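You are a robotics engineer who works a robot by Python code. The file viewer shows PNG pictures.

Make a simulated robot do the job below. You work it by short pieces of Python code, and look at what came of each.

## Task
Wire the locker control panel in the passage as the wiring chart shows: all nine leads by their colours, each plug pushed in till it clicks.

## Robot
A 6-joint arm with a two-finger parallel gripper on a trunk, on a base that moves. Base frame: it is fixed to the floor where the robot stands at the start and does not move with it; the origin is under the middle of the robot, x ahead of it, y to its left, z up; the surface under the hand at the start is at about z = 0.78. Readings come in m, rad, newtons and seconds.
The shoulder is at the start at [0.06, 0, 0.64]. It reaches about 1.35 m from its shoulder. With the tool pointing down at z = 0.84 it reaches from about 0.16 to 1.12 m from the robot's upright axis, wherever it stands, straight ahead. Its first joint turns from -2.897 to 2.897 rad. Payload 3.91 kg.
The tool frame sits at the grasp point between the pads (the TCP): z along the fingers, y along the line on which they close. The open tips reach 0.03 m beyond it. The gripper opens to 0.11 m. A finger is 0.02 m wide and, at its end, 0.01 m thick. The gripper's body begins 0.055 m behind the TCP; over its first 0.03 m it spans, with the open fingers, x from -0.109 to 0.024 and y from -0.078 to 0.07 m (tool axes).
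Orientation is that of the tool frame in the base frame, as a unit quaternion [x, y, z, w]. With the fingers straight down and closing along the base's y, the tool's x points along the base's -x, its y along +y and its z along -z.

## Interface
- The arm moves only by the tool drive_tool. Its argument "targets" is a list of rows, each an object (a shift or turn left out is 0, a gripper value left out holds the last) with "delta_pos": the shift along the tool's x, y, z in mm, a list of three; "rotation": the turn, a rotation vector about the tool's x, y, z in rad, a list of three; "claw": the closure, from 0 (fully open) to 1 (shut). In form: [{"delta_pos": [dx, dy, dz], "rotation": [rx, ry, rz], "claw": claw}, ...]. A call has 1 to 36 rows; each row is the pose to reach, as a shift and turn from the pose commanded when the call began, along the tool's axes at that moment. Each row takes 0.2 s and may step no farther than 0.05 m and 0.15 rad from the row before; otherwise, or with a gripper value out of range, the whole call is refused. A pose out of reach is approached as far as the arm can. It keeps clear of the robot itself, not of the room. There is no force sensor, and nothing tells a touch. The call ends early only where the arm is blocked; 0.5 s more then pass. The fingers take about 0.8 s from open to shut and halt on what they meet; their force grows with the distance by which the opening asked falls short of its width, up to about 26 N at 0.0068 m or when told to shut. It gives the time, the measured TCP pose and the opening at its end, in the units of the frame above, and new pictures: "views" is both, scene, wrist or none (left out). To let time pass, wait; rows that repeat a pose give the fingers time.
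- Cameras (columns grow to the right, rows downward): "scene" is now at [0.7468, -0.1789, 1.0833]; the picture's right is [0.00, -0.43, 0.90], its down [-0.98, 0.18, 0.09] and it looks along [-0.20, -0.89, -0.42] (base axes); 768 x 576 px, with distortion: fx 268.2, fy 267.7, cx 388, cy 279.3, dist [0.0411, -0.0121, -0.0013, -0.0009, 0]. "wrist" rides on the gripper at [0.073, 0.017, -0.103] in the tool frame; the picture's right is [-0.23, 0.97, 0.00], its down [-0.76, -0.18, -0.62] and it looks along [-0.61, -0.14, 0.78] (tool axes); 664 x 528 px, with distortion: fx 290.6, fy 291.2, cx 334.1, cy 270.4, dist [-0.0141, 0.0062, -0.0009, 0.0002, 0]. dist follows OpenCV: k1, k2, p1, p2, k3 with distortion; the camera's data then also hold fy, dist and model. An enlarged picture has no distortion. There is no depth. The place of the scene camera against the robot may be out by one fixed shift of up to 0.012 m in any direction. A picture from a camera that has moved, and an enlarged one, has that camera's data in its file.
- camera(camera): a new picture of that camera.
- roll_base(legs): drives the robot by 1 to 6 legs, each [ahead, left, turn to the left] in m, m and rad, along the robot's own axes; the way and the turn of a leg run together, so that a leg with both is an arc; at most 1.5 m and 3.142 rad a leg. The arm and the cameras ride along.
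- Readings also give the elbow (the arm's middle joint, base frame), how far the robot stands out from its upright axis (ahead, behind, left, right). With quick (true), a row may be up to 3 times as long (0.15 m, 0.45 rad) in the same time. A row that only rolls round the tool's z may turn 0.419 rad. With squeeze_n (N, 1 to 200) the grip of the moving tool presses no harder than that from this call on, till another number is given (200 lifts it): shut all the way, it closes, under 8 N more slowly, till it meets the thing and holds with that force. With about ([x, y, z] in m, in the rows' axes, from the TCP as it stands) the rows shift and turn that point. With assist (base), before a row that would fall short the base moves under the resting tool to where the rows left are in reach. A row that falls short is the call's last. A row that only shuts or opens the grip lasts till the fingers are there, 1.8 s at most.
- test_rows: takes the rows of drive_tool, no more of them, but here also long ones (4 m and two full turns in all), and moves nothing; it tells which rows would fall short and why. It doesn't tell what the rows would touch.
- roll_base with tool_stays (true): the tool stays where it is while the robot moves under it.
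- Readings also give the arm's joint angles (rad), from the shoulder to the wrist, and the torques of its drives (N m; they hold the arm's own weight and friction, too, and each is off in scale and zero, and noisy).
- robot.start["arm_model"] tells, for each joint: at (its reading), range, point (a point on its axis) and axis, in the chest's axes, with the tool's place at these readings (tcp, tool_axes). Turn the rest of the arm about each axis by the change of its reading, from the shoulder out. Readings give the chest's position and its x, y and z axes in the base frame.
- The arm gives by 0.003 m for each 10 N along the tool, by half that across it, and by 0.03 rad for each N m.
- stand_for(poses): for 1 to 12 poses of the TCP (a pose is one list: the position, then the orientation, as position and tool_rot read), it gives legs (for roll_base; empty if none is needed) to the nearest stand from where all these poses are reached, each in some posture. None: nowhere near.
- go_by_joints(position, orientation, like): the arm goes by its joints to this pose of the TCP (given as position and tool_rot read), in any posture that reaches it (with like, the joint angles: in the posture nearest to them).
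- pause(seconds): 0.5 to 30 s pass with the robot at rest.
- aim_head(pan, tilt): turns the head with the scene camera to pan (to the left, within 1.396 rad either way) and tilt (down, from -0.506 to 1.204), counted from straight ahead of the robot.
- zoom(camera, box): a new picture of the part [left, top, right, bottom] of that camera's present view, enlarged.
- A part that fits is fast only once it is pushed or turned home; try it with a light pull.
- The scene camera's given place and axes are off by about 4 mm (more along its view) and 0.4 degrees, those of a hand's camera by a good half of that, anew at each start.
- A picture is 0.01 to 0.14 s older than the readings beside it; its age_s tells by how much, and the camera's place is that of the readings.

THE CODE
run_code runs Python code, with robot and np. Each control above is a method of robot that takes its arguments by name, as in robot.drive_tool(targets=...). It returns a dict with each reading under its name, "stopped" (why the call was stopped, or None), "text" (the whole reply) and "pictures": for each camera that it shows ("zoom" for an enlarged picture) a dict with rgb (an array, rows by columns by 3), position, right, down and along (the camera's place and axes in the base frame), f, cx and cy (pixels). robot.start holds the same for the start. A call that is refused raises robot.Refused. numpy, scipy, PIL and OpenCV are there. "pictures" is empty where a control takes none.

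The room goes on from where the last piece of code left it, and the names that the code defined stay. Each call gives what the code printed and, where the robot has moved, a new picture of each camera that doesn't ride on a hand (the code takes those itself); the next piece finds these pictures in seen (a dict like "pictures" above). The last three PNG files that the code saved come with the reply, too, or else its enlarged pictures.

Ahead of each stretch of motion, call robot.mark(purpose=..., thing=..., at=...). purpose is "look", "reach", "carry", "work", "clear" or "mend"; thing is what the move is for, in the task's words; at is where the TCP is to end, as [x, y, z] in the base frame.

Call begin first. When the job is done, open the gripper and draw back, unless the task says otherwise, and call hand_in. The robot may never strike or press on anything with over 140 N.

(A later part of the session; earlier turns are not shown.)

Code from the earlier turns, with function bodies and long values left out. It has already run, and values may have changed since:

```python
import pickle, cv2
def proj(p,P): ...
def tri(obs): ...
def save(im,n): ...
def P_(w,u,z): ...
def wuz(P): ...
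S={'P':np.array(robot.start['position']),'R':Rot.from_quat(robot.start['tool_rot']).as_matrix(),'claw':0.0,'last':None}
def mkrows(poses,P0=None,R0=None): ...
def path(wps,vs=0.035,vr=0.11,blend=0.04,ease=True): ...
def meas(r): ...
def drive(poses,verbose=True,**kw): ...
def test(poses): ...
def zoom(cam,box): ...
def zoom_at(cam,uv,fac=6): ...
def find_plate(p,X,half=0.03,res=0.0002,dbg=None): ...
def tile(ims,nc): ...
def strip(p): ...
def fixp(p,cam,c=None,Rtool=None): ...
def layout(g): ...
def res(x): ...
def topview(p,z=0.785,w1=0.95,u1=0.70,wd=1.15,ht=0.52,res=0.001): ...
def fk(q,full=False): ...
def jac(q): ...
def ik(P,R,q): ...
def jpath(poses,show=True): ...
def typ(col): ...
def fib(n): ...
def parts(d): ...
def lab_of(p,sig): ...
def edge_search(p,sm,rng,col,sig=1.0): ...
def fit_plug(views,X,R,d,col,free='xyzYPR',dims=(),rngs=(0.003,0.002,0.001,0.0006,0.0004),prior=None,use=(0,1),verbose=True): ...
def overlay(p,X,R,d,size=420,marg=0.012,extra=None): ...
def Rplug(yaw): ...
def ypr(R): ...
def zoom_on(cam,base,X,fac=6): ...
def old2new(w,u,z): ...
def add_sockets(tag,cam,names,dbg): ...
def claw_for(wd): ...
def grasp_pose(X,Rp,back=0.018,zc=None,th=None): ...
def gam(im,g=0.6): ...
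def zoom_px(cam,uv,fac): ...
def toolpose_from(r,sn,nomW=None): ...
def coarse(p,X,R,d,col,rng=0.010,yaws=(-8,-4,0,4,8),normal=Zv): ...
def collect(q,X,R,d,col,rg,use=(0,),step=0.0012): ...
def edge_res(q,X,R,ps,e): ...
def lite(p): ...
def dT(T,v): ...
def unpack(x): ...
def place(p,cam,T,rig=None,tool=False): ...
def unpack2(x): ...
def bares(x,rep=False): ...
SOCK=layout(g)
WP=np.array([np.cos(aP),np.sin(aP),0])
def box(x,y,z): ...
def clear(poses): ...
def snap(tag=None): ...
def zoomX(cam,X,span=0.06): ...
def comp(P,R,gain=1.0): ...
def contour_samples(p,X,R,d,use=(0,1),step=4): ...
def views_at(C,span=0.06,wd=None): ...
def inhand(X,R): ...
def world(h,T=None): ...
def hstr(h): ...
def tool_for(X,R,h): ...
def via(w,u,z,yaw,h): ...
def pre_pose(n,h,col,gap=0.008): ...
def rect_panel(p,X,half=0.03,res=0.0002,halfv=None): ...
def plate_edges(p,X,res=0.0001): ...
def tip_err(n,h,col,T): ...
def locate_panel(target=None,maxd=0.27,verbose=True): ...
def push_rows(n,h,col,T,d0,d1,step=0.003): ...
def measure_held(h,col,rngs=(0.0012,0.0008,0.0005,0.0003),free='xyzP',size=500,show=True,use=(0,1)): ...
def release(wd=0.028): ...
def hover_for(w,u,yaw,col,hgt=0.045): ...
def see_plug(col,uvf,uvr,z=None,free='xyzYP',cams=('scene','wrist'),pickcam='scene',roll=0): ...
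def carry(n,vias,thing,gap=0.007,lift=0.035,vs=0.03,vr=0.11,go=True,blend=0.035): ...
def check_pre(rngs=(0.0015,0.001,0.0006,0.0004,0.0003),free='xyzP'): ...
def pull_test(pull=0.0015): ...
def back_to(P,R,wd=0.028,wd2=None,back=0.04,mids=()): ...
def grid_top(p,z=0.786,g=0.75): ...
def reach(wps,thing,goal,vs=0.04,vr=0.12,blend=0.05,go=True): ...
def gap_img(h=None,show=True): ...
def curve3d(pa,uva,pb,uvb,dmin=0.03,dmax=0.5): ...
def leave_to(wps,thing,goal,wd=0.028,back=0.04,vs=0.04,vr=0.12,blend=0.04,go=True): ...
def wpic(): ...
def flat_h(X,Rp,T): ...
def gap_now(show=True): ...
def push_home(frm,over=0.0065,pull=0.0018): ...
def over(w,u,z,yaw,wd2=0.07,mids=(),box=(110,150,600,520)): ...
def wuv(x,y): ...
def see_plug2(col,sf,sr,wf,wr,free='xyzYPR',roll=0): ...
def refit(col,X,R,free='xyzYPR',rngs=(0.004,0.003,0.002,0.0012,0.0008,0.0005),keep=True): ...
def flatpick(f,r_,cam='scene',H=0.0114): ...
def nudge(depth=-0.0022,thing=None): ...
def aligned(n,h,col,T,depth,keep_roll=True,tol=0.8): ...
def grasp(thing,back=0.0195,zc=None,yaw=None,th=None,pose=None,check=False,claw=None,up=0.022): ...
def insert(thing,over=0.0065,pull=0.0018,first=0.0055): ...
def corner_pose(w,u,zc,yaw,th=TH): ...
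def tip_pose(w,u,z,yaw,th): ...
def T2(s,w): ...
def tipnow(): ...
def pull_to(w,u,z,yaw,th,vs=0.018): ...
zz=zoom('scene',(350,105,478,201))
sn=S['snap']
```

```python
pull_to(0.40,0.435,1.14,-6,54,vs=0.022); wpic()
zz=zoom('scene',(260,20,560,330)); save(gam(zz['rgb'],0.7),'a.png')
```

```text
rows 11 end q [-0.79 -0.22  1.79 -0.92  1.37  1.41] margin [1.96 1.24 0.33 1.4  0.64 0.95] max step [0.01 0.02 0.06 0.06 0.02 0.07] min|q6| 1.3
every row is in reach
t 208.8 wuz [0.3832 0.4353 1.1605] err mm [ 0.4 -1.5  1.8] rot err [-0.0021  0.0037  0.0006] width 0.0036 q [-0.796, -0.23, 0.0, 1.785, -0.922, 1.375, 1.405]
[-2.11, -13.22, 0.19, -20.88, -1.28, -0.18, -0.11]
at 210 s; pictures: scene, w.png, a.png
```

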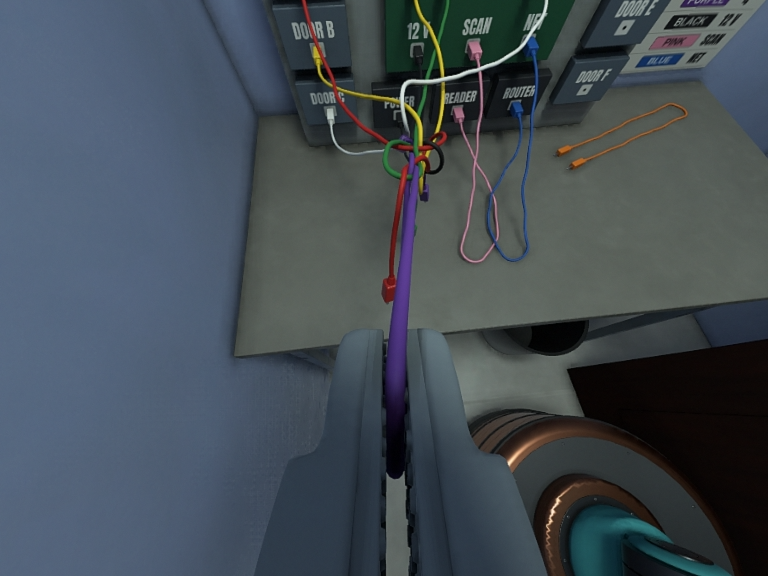

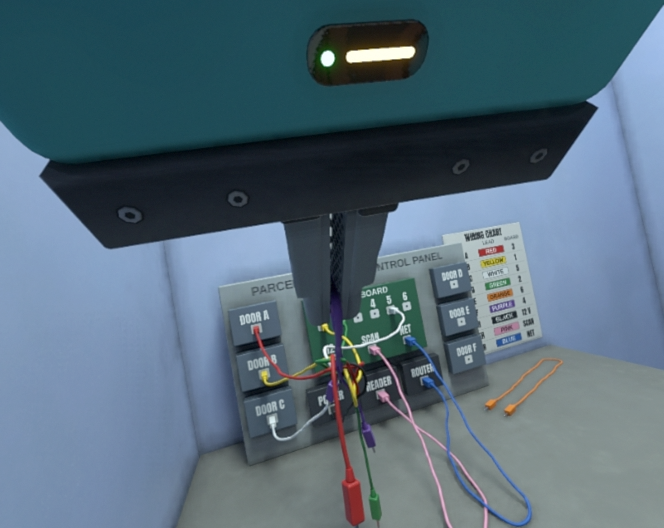

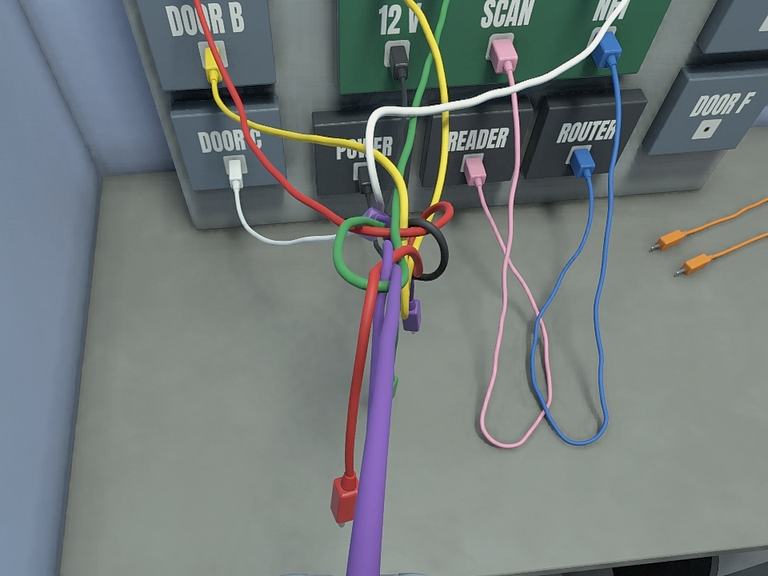

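```python
zz=zoom('wrist',(663-400,527-440,663-289,527-345)); save(gam(zz['rgb'],0.7)[::-1,::-1],'c.png')
zz=zoom('scene',(350,110,478,206)); save(gam(zz['rgb'],0.7),'a.png'); sn=S['snap']
print('purple low',T2((425,193),(369,436))); print('red',T2((389,290),(353,500))); print('purple1',T2((406,139),(331,392)))
```

```text
purple low (array([0.6428, 0.359 , 0.9282]), [array([-0.5, -0. ]), array([-0.5,  0.1])])
red (array([0.4882, 0.4248, 0.9797]), [array([0., 0.]), array([ 0., -0.])])
purple1 (array([0.6801, 0.3882, 0.9832]), [array([-4.5, -0. ]), array([-3.6,  0.9])])
at 210 s; pictures: c.png, a.png
```

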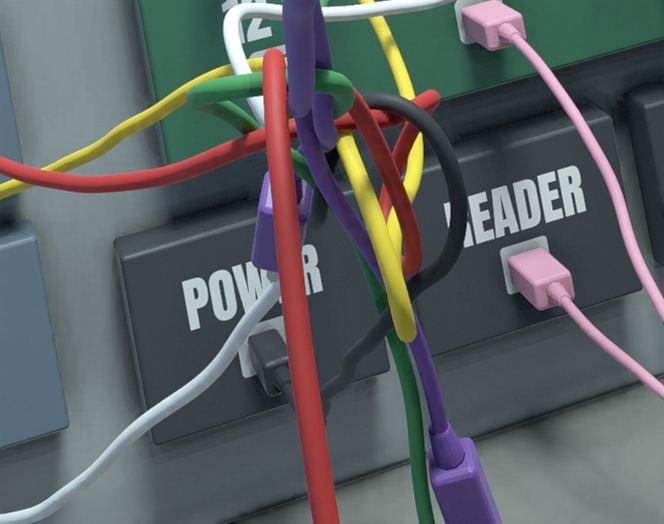

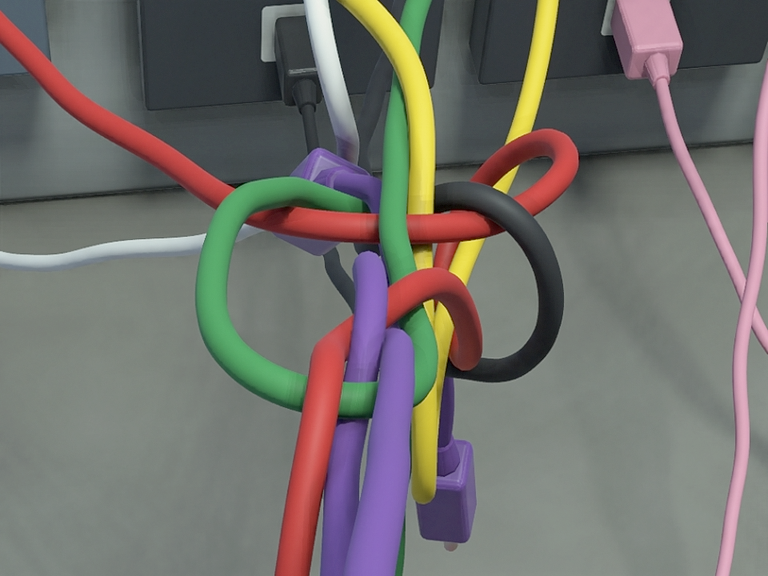

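```python
def look2(bs,bw):
    zz=zoom('scene',bs); a=gam(zz['rgb'],0.7); zz=zoom('wrist',(663-bw[2],527-bw[3],663-bw[0],527-bw[1])); b=gam(zz['rgb'],0.7)[::-1,::-1]; save(tile([a,b],2),'a.png')
pull_to(0.365,0.44,1.19,-6,54,vs=0.015); look2((310,40,530,205),(245,315,425,460))
```

```text
rows 6 end q [-0.87 -0.22  1.69 -0.92  1.48  1.38] margin [2.   1.24 0.79 1.94 0.53 1.6 ] max step [0.02 0.01 0.02 0.   0.02 0.01] min|q6| 1.38
every row is in reach
t 211.1 wuz [0.3476 0.4415 1.2089] err mm [-0.2 -0.3  0.2] rot err [-0.0021  0.0037  0.0006] width 0.0036 q [-0.873, -0.229, 0.0, 1.693, -0.923, 1.492, 1.379]
[-2.79, -13.18, 0.11, -20.76, -1.08, -0.25, -0.48]
at 211 s; pictures: scene, a.png
```

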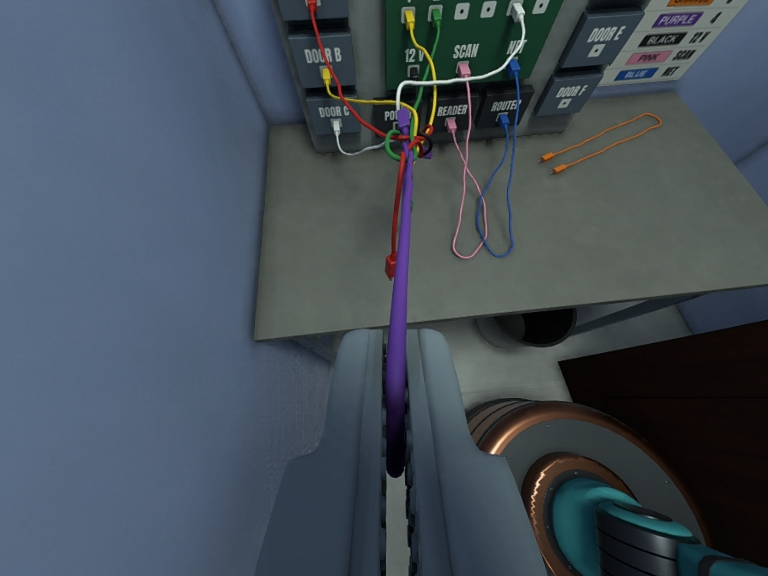

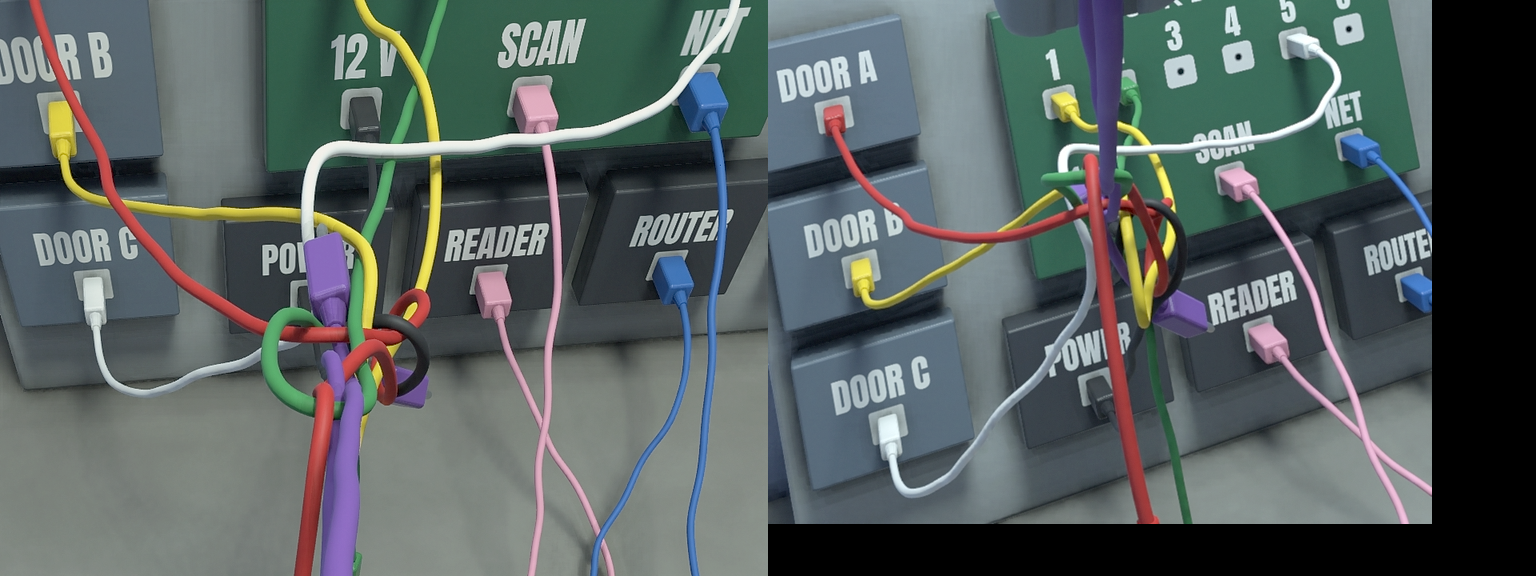

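```python
pull_to(0.338,0.444,1.22,-6,54,vs=0.012); look2((305,40,525,205),(245,315,425,460))
```

```text
rows 5 end q [-0.93 -0.22  1.63 -0.93  1.56  1.37] margin [1.94 1.25 0.88 1.93 0.45 1.62] max step [0.02 0.01 0.02 0.   0.02 0.  ] min|q6| 1.49
every row is in reach
t 212.6 wuz [0.3225 0.4442 1.239 ] err mm [ 1.7 -1.6  0.3] rot err [-0.0029  0.0035 -0.002 ] width 0.0036 q [-0.932, -0.222, 0.0, 1.632, -0.932, 1.571, 1.368]
[-4.56, -13.41, 0.79, -21.84, -0.84, -0.21, -0.06]
at 213 s; pictures: scene, a.png
```

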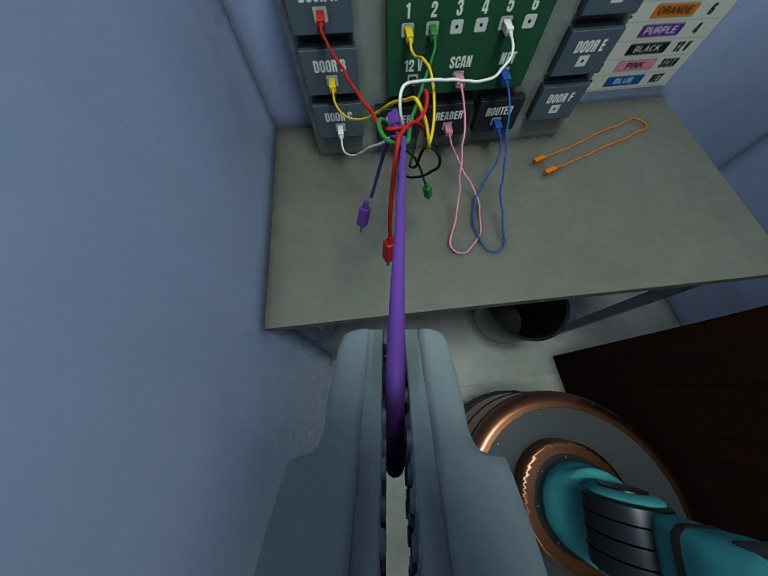

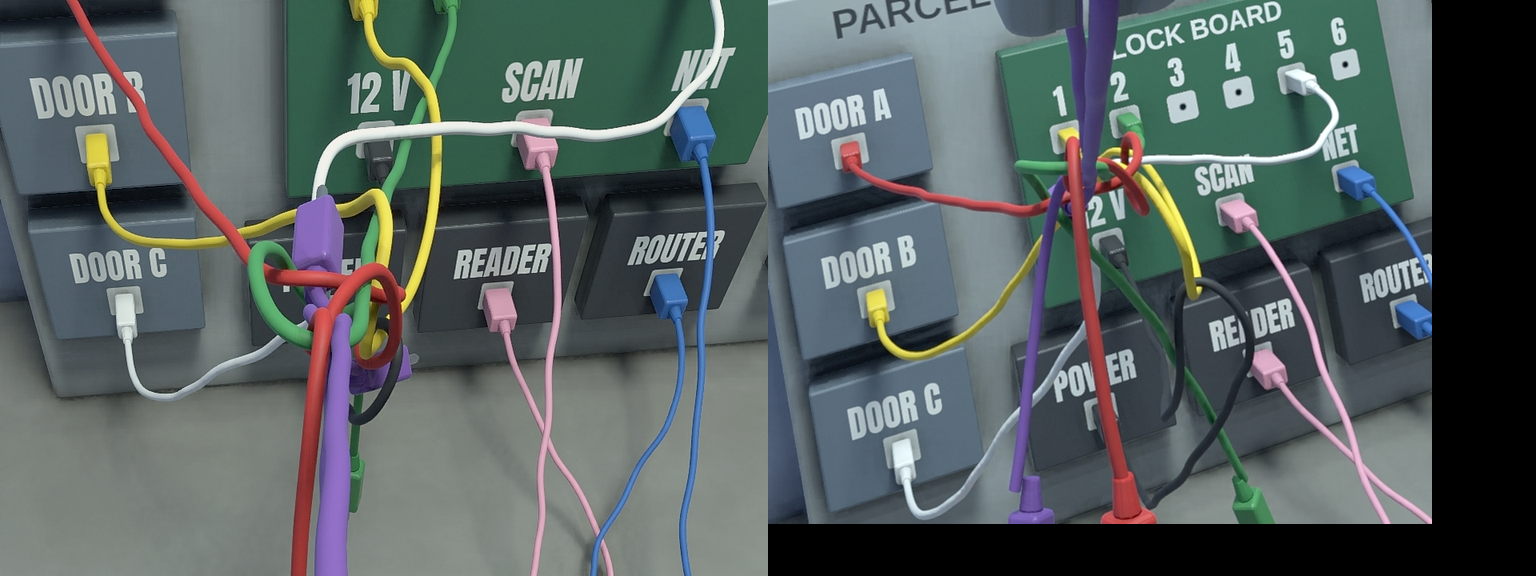

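```python
r=robot.pause(seconds=0.5); S['last']=r; print(r['joint torques'],wuz(np.array(r['position'])-S['P'])*1000); snap()
look2((335,75,463,171),(275,310,386,398))
ims=[]
for n in('A','2','B','1','12V','POWER','C','5'):
    z=zoomX('scene',SOCK[n]-WP*0.02,0.07); c=proj(z,SOCK[n]-WP*0.02).astype(int); x0=int(np.clip(c[0]-90,0,768-180)); y0=int(np.clip(c[1]-80,0,576-180)); ims.append(gam(z['rgb'],0.7)[y0:y0+180,x0:x0+180])
save(tile(ims,8),'b.png')
```

```text
[-2.09, -12.7, 0.2, -19.95, -1.1, -0.1, -0.26] [-1.1373 -0.9144  2.0603]
at 216 s; pictures: scene, a.png, b.png
```

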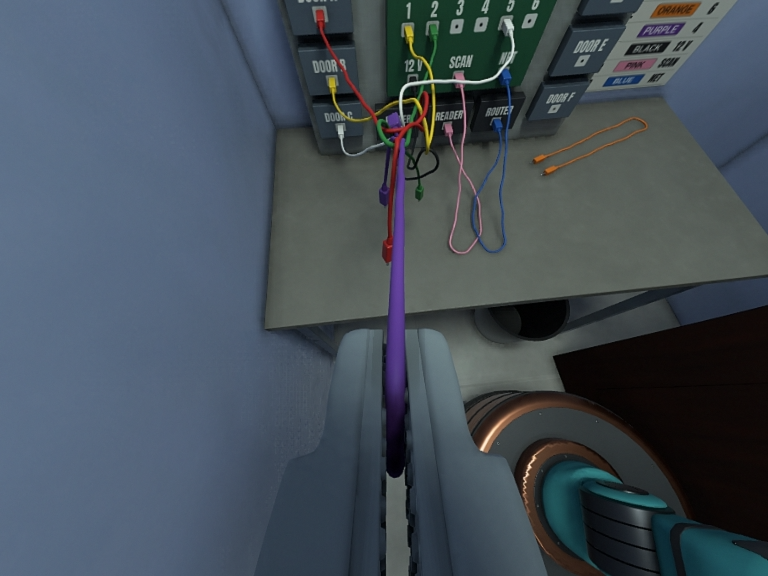

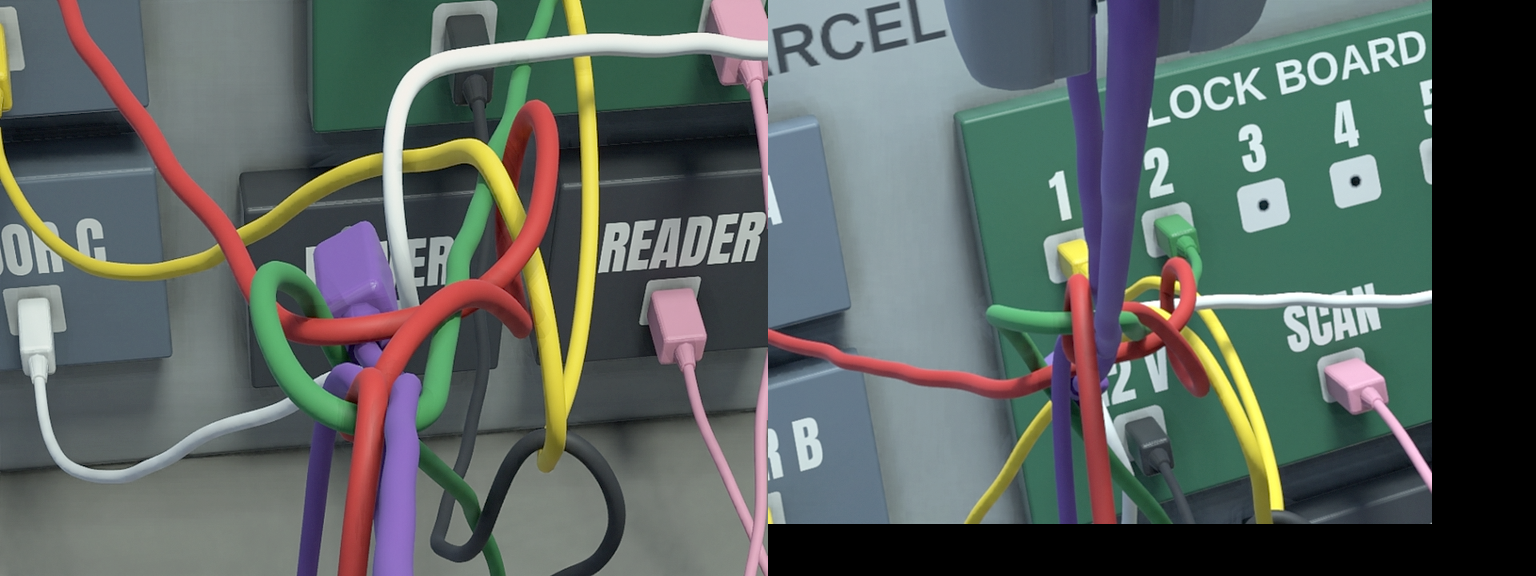

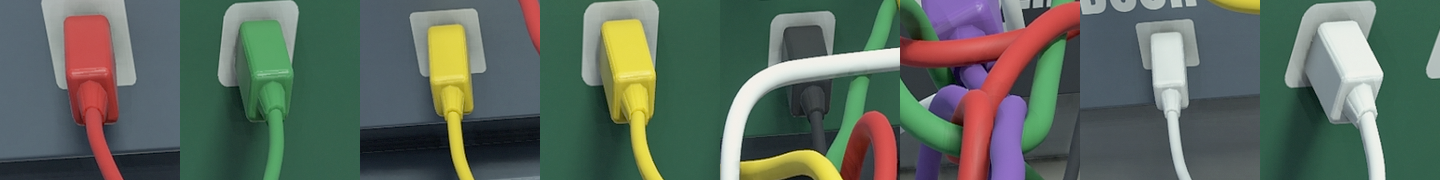

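```python
pull_to(0.316,0.447,1.242,-6,54,vs=0.01); look2((335,70,463,166),(275,305,386,393))
```

```text
rows 5 end q [-0.97 -0.21  1.58 -0.94  1.62  1.37] margin [1.89 1.25 0.94 1.92 0.38 1.63] max step [0.01 0.01 0.01 0.   0.02 0.  ] min|q6| 1.57
every row is in reach
t 217.4 wuz [0.3016 0.4471 1.2612] err mm [ 2.7 -1.7  0.5] rot err [-0.0029  0.0035 -0.002 ] width 0.0036 q [-0.981, -0.215, 0.0, 1.585, -0.941, 1.634, 1.367]
[-3.1, -12.16, 0.56, -21.06, -0.86, -0.03, -0.13]
at 218 s; pictures: scene, a.png
```

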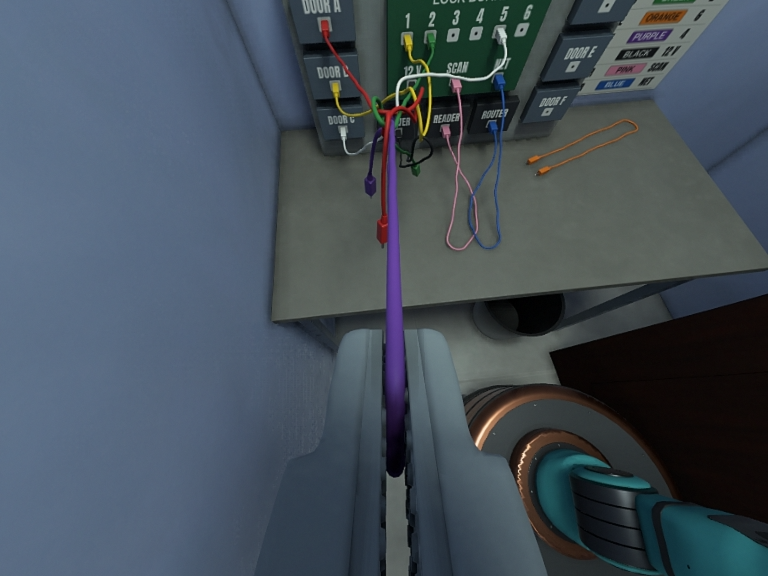

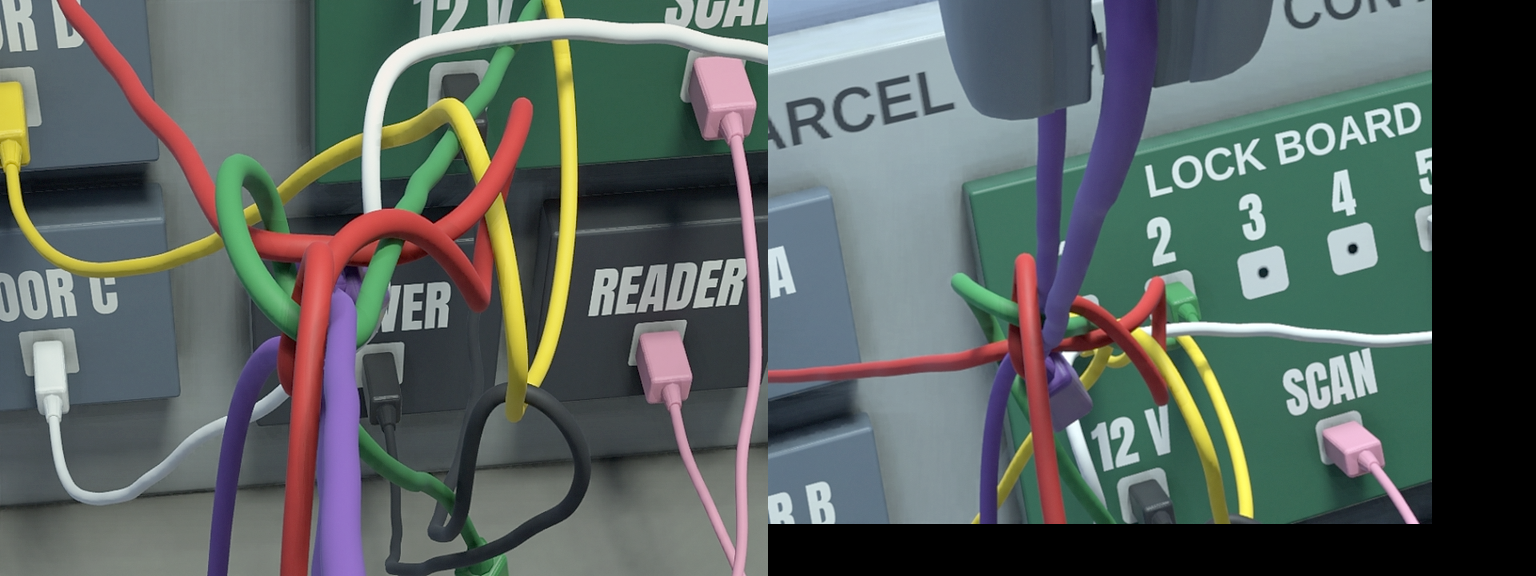

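```python
pull_to(0.297,0.449,1.258,-6,54,vs=0.008); look2((330,60,458,156),(275,300,386,388))
```

```text
rows 5 end q [-1.02 -0.2   1.55 -0.95  1.68  1.37] margin [1.85 1.26 0.99 1.92 0.33 1.63] max step [0.01 0.01 0.01 0.   0.01 0.  ] min|q6| 1.63
every row is in reach
t 219.7 wuz [0.2804 0.4488 1.2788] err mm [ 0.6 -2.   2.1] rot err [-0.002   0.0037 -0.0038] width 0.0036 q [-1.028, -0.208, 0.0, 1.546, -0.951, 1.688, 1.368]
[-1.79, -12.15, -0.09, -20.62, -1.26, -0.3, -0.03]
at 220 s; pictures: scene, a.png
```

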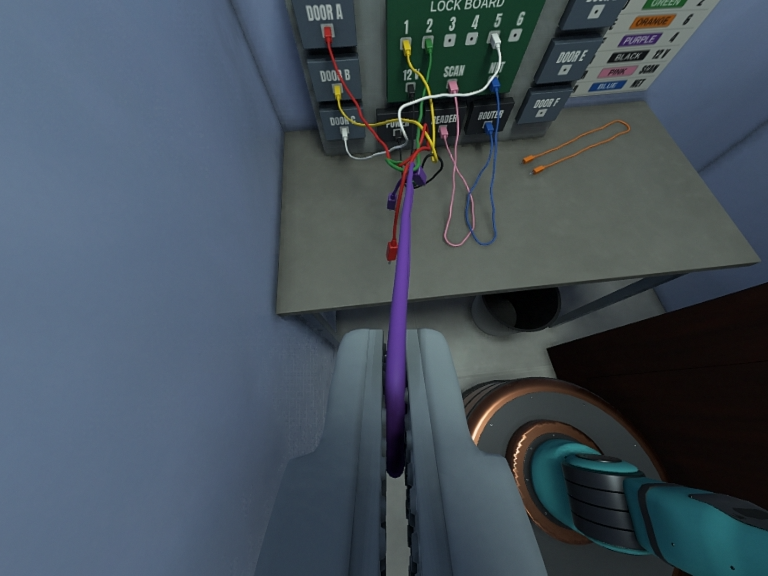

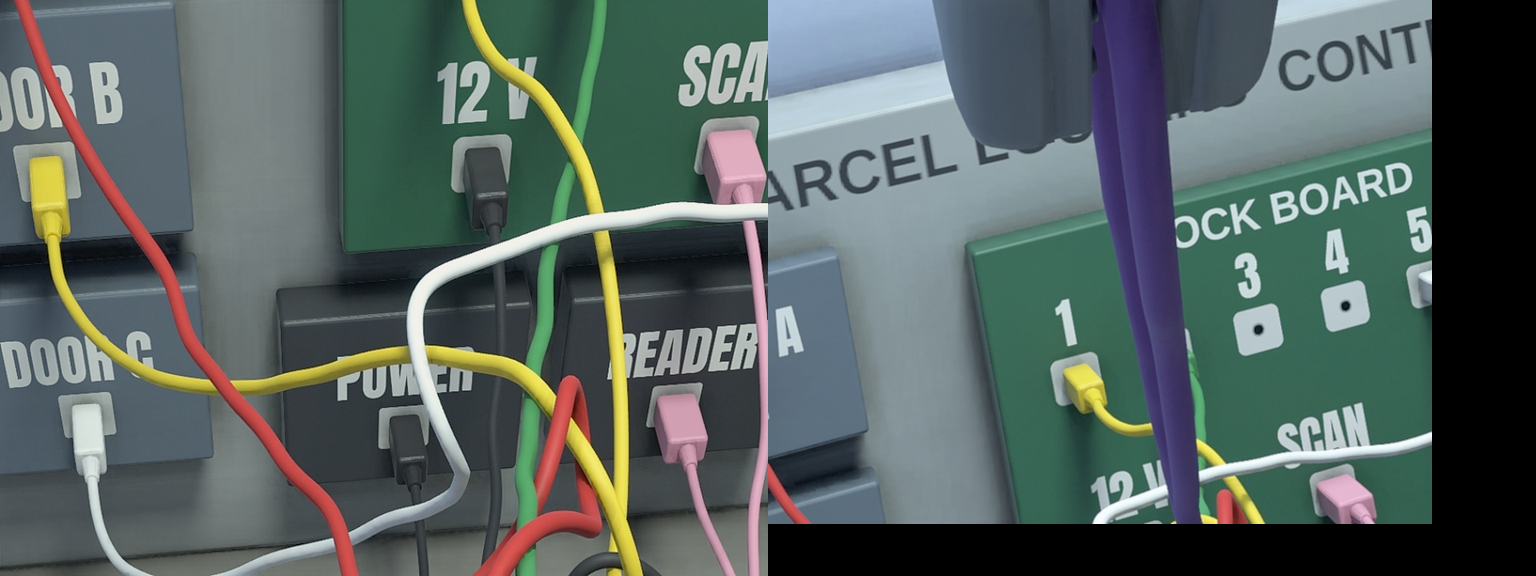

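```python
snap(); look2((335,120,475,275),(265,375,420,500))
```

```text
at 221 s; pictures: a.png
```

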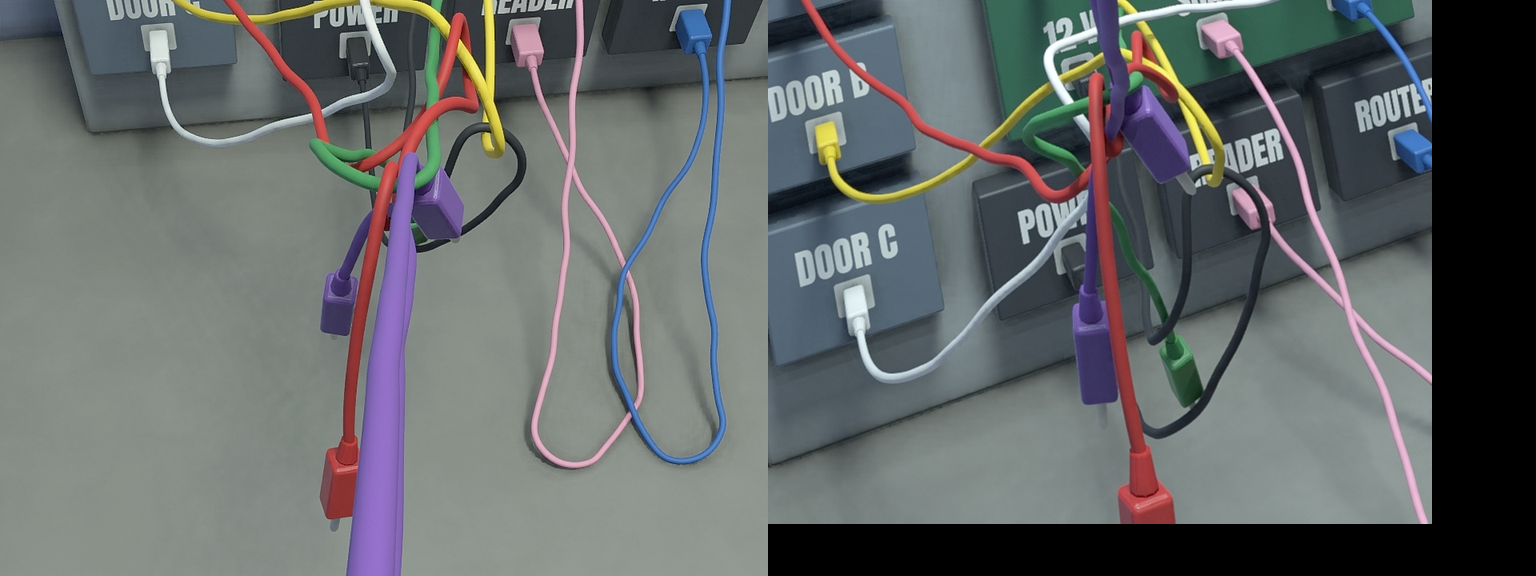

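```python
pull_to(0.28,0.447,1.32,5,48,vs=0.014); print(S['last']['stands out'],wuz(np.array(S['last']['elbow'])))
def look_at(X,span=0.3):
    a=gam(zoomX('scene',X,span)['rgb'],0.7); b=gam(zoomX('wrist',X,span)['rgb'],0.7)[::-1,::-1]; save(tile([a,b],2),'a.png')
look_at(P_(0.58,0.4,1.0),0.26)
```

```text
rows 6 end q [-1.01 -0.21  1.39 -0.81  1.66  1.13] margin [1.85 1.26 1.03 1.93 0.33 1.66] max step [0.01 0.   0.03 0.03 0.02 0.05] min|q6| 1.66
every row is in reach
t 222.7 wuz [0.2646 0.4426 1.3429] err mm [-0.2 -3.   2.5] rot err [-0.0007  0.0028  0.0058] width 0.0036 q [-1.019, -0.213, 0.0, 1.391, -0.813, 1.672, 1.131]
[-2.05, -10.49, 0.67, -19.42, -0.8, -0.58, -0.29]
[0.456, 0.305, 0.412, 0.305] [ 0.0469 -0.0555  1.2285]
at 223 s; pictures: scene, a.png
```

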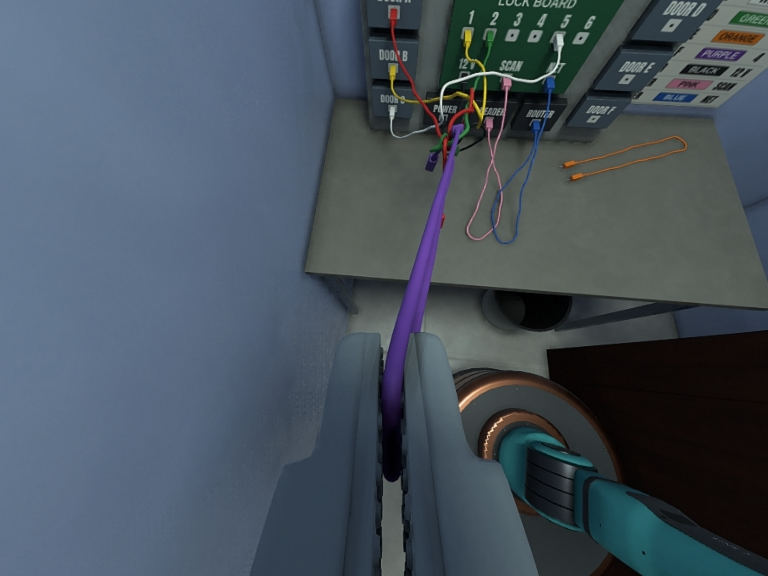

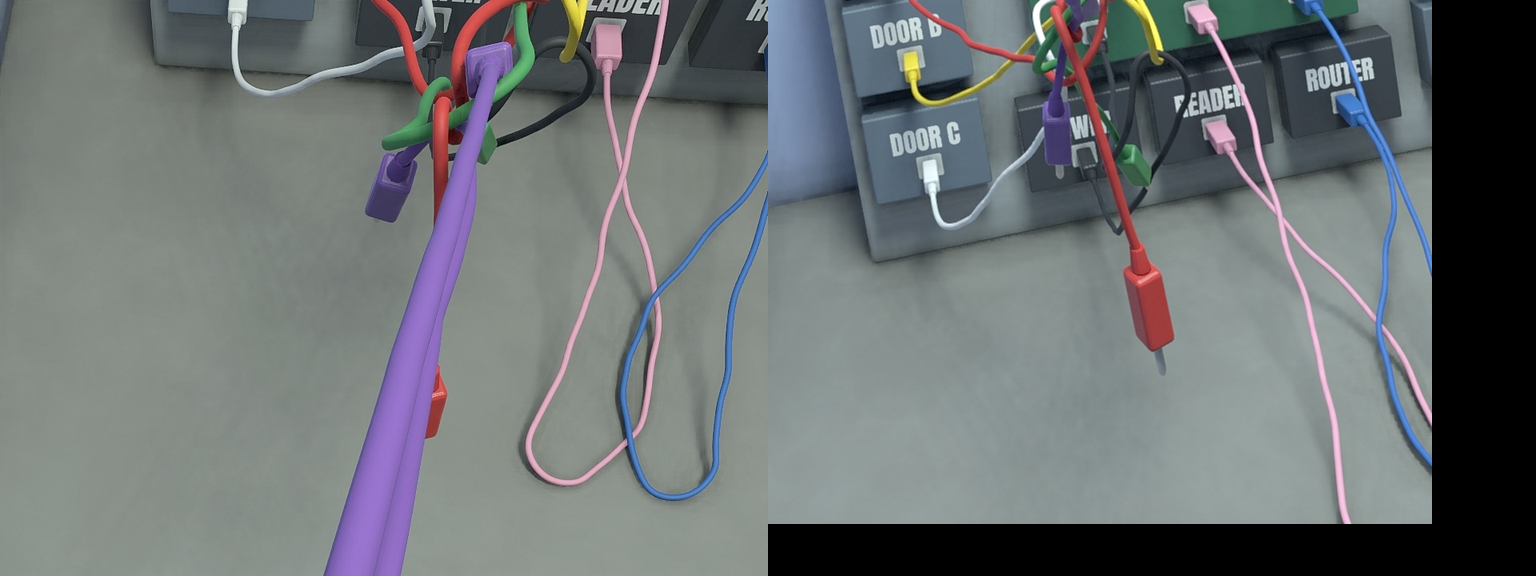

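```python
pull_to(0.255,0.45,1.363,5,48,vs=0.012); look_at(P_(0.58,0.4,1.08),0.26)
```

```text
rows 6 end q [-1.07 -0.17  1.27 -0.84  1.76  1.11] margin [1.79 1.26 1.18 2.02 0.25 1.87] max step [0.01 0.01 0.03 0.01 0.02 0.01] min|q6| 1.67
every row is in reach
t 225.5 wuz [0.2385 0.4468 1.3849] err mm [-1.4 -1.9  1.5] rot err [-0.0009  0.0028  0.0014] width 0.0036 q [-1.082, -0.175, 0.0, 1.271, -0.845, 1.77, 1.108]
[-0.55, -11.83, 1.54, -17.82, -1.28, -0.52, -0.16]
at 226 s; pictures: scene, a.png
```

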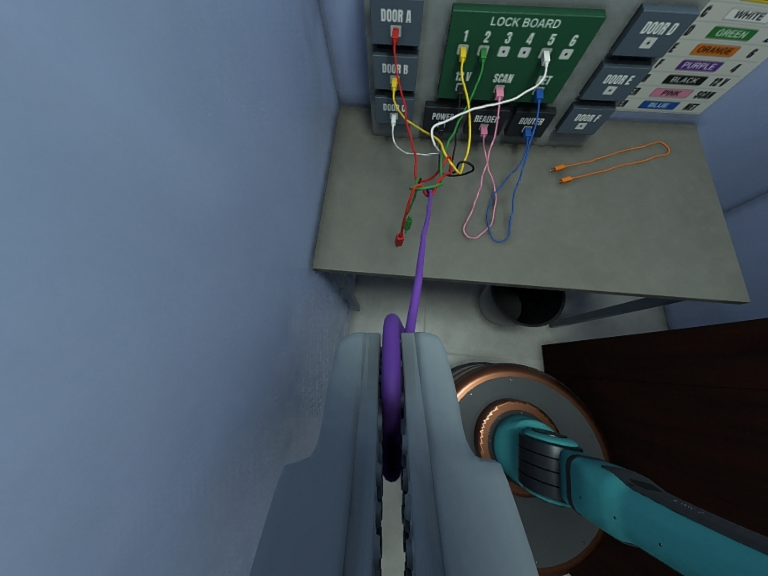

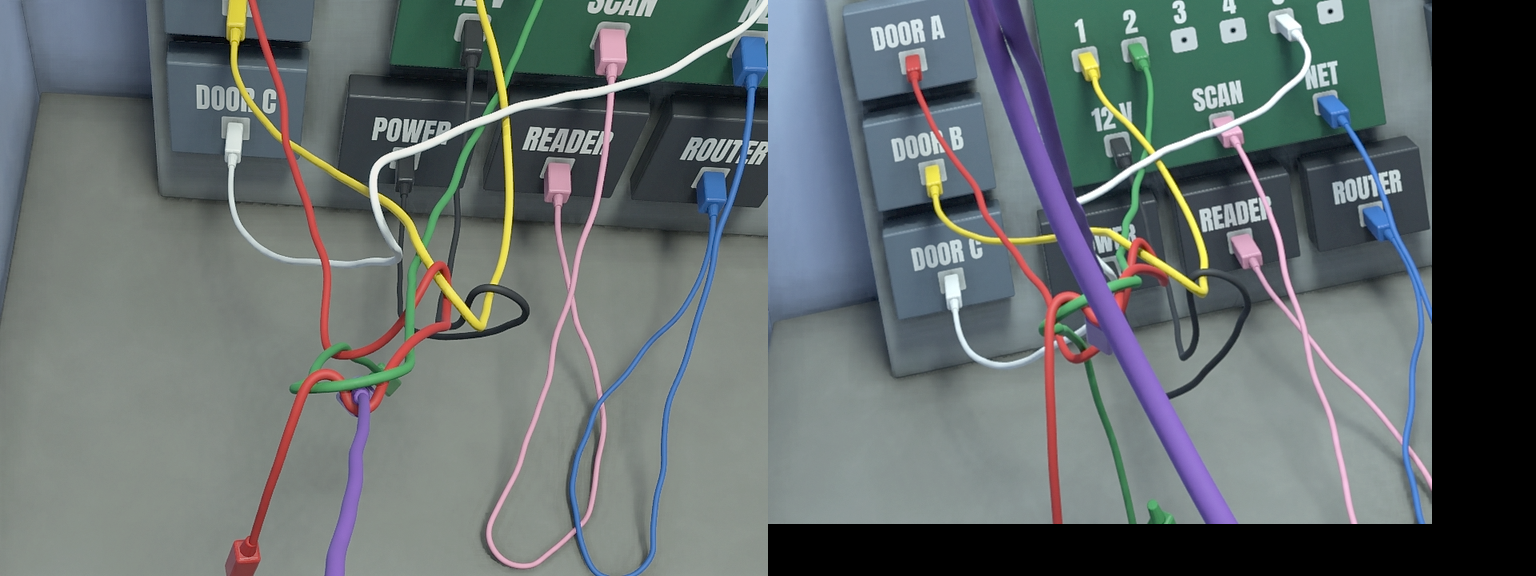

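```python
pull_to(0.255,0.445,1.415,12,52,vs=0.012); r=robot.pause(seconds=0.6); S['last']=r; print(r['joint torques']); snap(); look_at(P_(0.56,0.4,1.04),0.3)
```

```text
rows 6 end q [-1.08 -0.17  1.18 -0.87  1.71  0.97] margin [1.78 1.3  1.15 2.   0.25 1.91] max step [0.01 0.01 0.02 0.01 0.01 0.03] min|q6| 1.71
every row is in reach
t 230.9 wuz [0.2379 0.4398 1.4362] err mm [-0.9 -1.7  1.9] rot err [ 0.0004 -0.0017  0.0041] width 0.0036 q [-1.096, -0.175, 0.0, 1.183, -0.878, 1.717, 0.967]
[-0.96, -12.35, 0.34, -16.73, -0.9, -0.78, -0.14]
[-0.17, -12.04, 0.23, -15.81, -0.95, -0.91, -0.07]
at 233 s; pictures: scene, a.png
```

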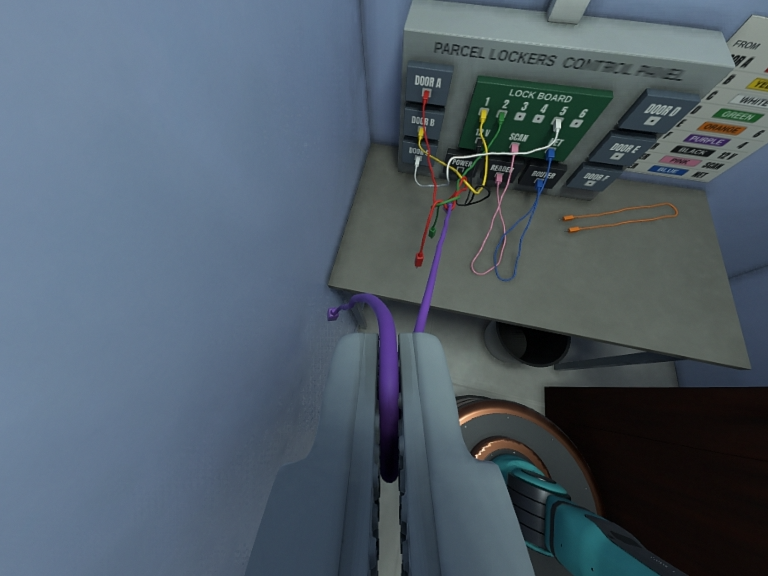

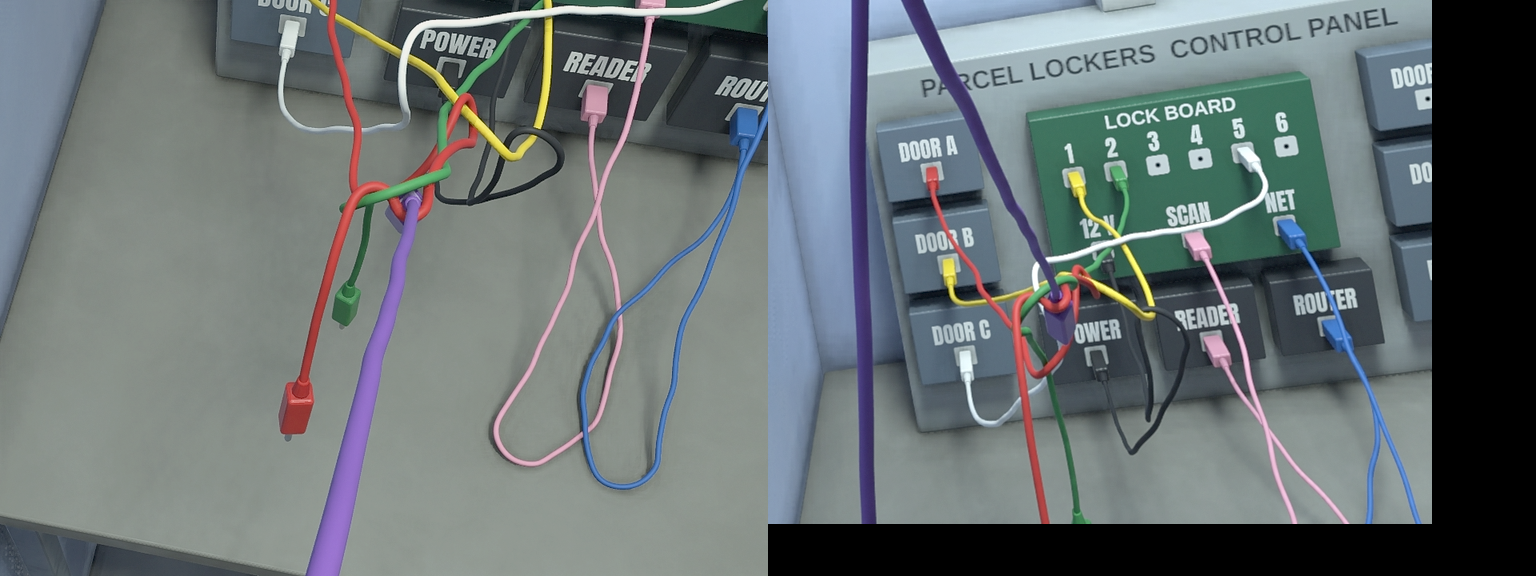

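```python
sn=S['snap']; zs=zoomX('scene',P_(0.56,0.4,1.04),0.3); zw=zoomX('wrist',P_(0.56,0.4,1.04),0.3)
K,e=tri([(zs,np.array([411.,205])),(zw,np.array([663-(1057-768),527-300.]))]); print(wuz(K),e,tipnow())
a=gam(zoomX('scene',K,0.05)['rgb'],0.7)[130:450,200:570]; b=gam(zoomX('wrist',K,0.05)['rgb'],0.7)[::-1,::-1][104:424,150:520]
save(cv2.resize(tile([a,b],2),None,fx=2,fy=2,interpolation=cv2.INTER_CUBIC),'a.png')
```

```text
[0.4985 0.4094 1.1847] [array([1.3, 0.1]), array([ 0.9, -0.3])] [0.255 0.445 1.415]
at 236 s; pictures: a.png
```

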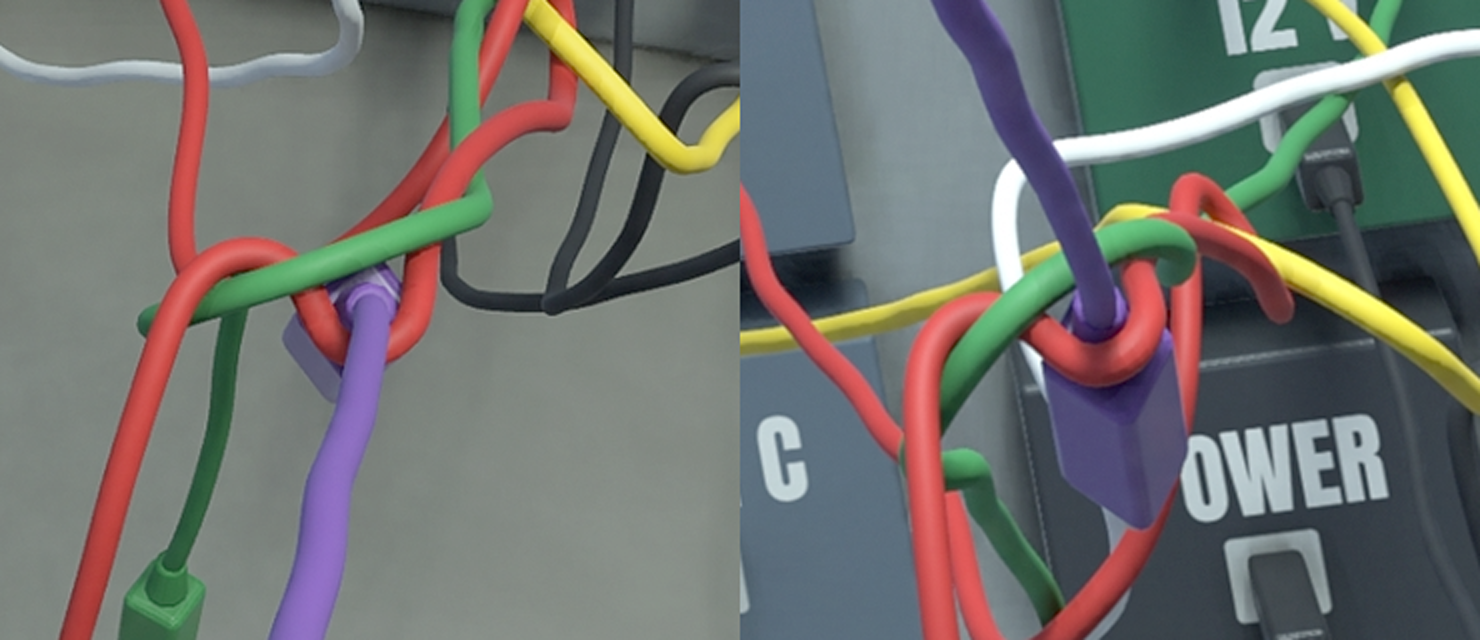

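```python
pull_to(0.19,0.452,1.375,24,62,vs=0.012); print(S['last']['stands out']); look_at(P_(0.48,0.41,1.16),0.3)
```

```text
rows 8 end q [-1.29 -0.3   1.44 -1.01  1.54  1.06] margin [1.58 1.17 1.12 1.85 0.31 1.94] max step [0.03 0.02 0.04 0.02 0.03 0.01] min|q6| 1.54
every row is in reach
t 238.5 wuz [0.1707 0.4422 1.3925] err mm [-1.2 -1.7  1.3] rot err [-0.0012 -0.0007  0.0015] width 0.0036 q [-1.304, -0.302, 0.0, 1.443, -1.018, 1.548, 1.066]
[-2.15, -5.53, 0.37, -18.96, -0.86, -0.96, 0.01]
[0.366, 0.305, 0.392, 0.305]
at 239 s; pictures: scene, a.png
```

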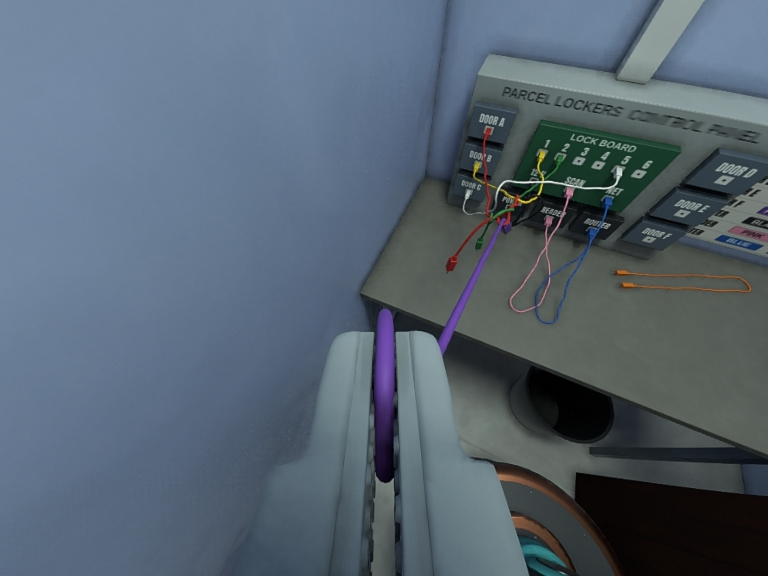

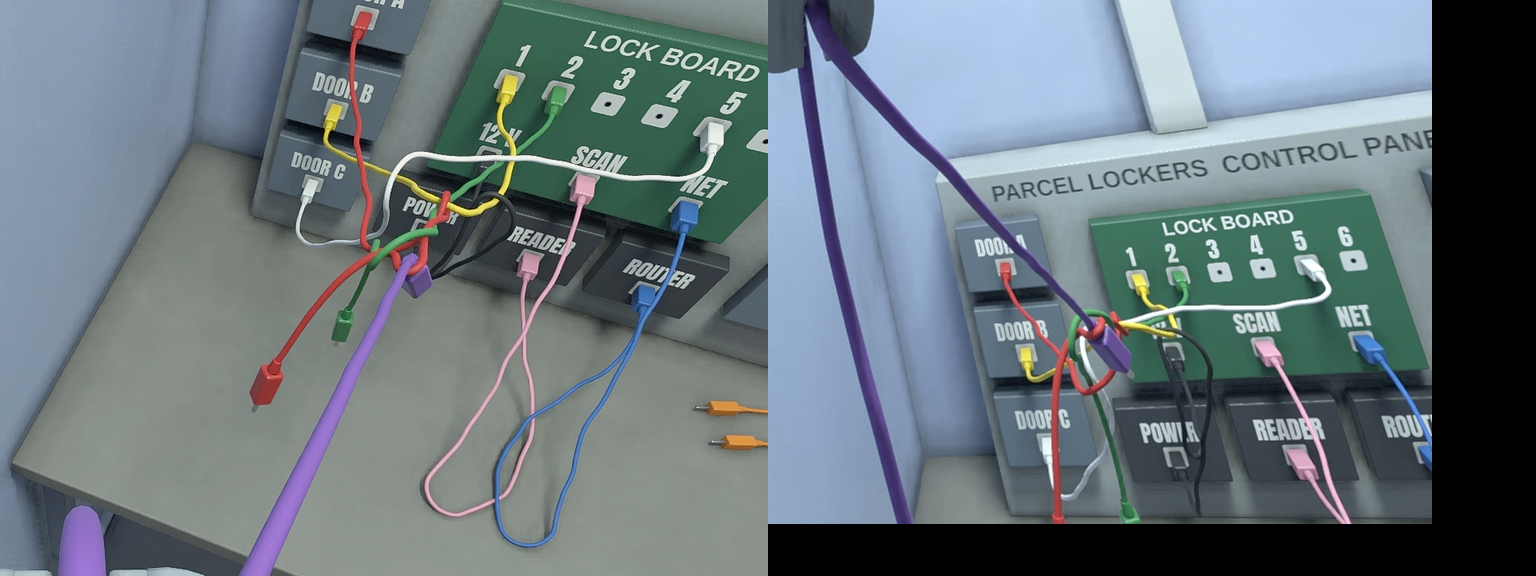

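```python
pull_to(0.145,0.458,1.375,32,64,vs=0.012); K=P_(0.44,0.415,1.18)
a=gam(zoomX('scene',K,0.12)['rgb'],0.7); b=gam(zoomX('wrist',K,0.12)['rgb'],0.7)[::-1,::-1]; save(tile([a,b],2),'a.png')
```

```text
rows 5 end q [-1.4  -0.32  1.48 -1.03  1.49  1.06] margin [1.46 1.14 1.09 1.84 0.48 1.94] max step [0.03 0.01 0.01 0.01 0.02 0.  ] min|q6| 1.49
every row is in reach
t 241.9 wuz [0.1286 0.445  1.392 ] err mm [ 0.8 -2.3  1.5] rot err [ 0.0022 -0.0046 -0.0005] width 0.0035 q [-1.417, -0.328, 0.0, 1.478, -1.042, 1.506, 1.065]
[-4.06, -3.93, -0.36, -18.96, -0.9, -1.61, -0.21]
at 243 s; pictures: scene, a.png
```

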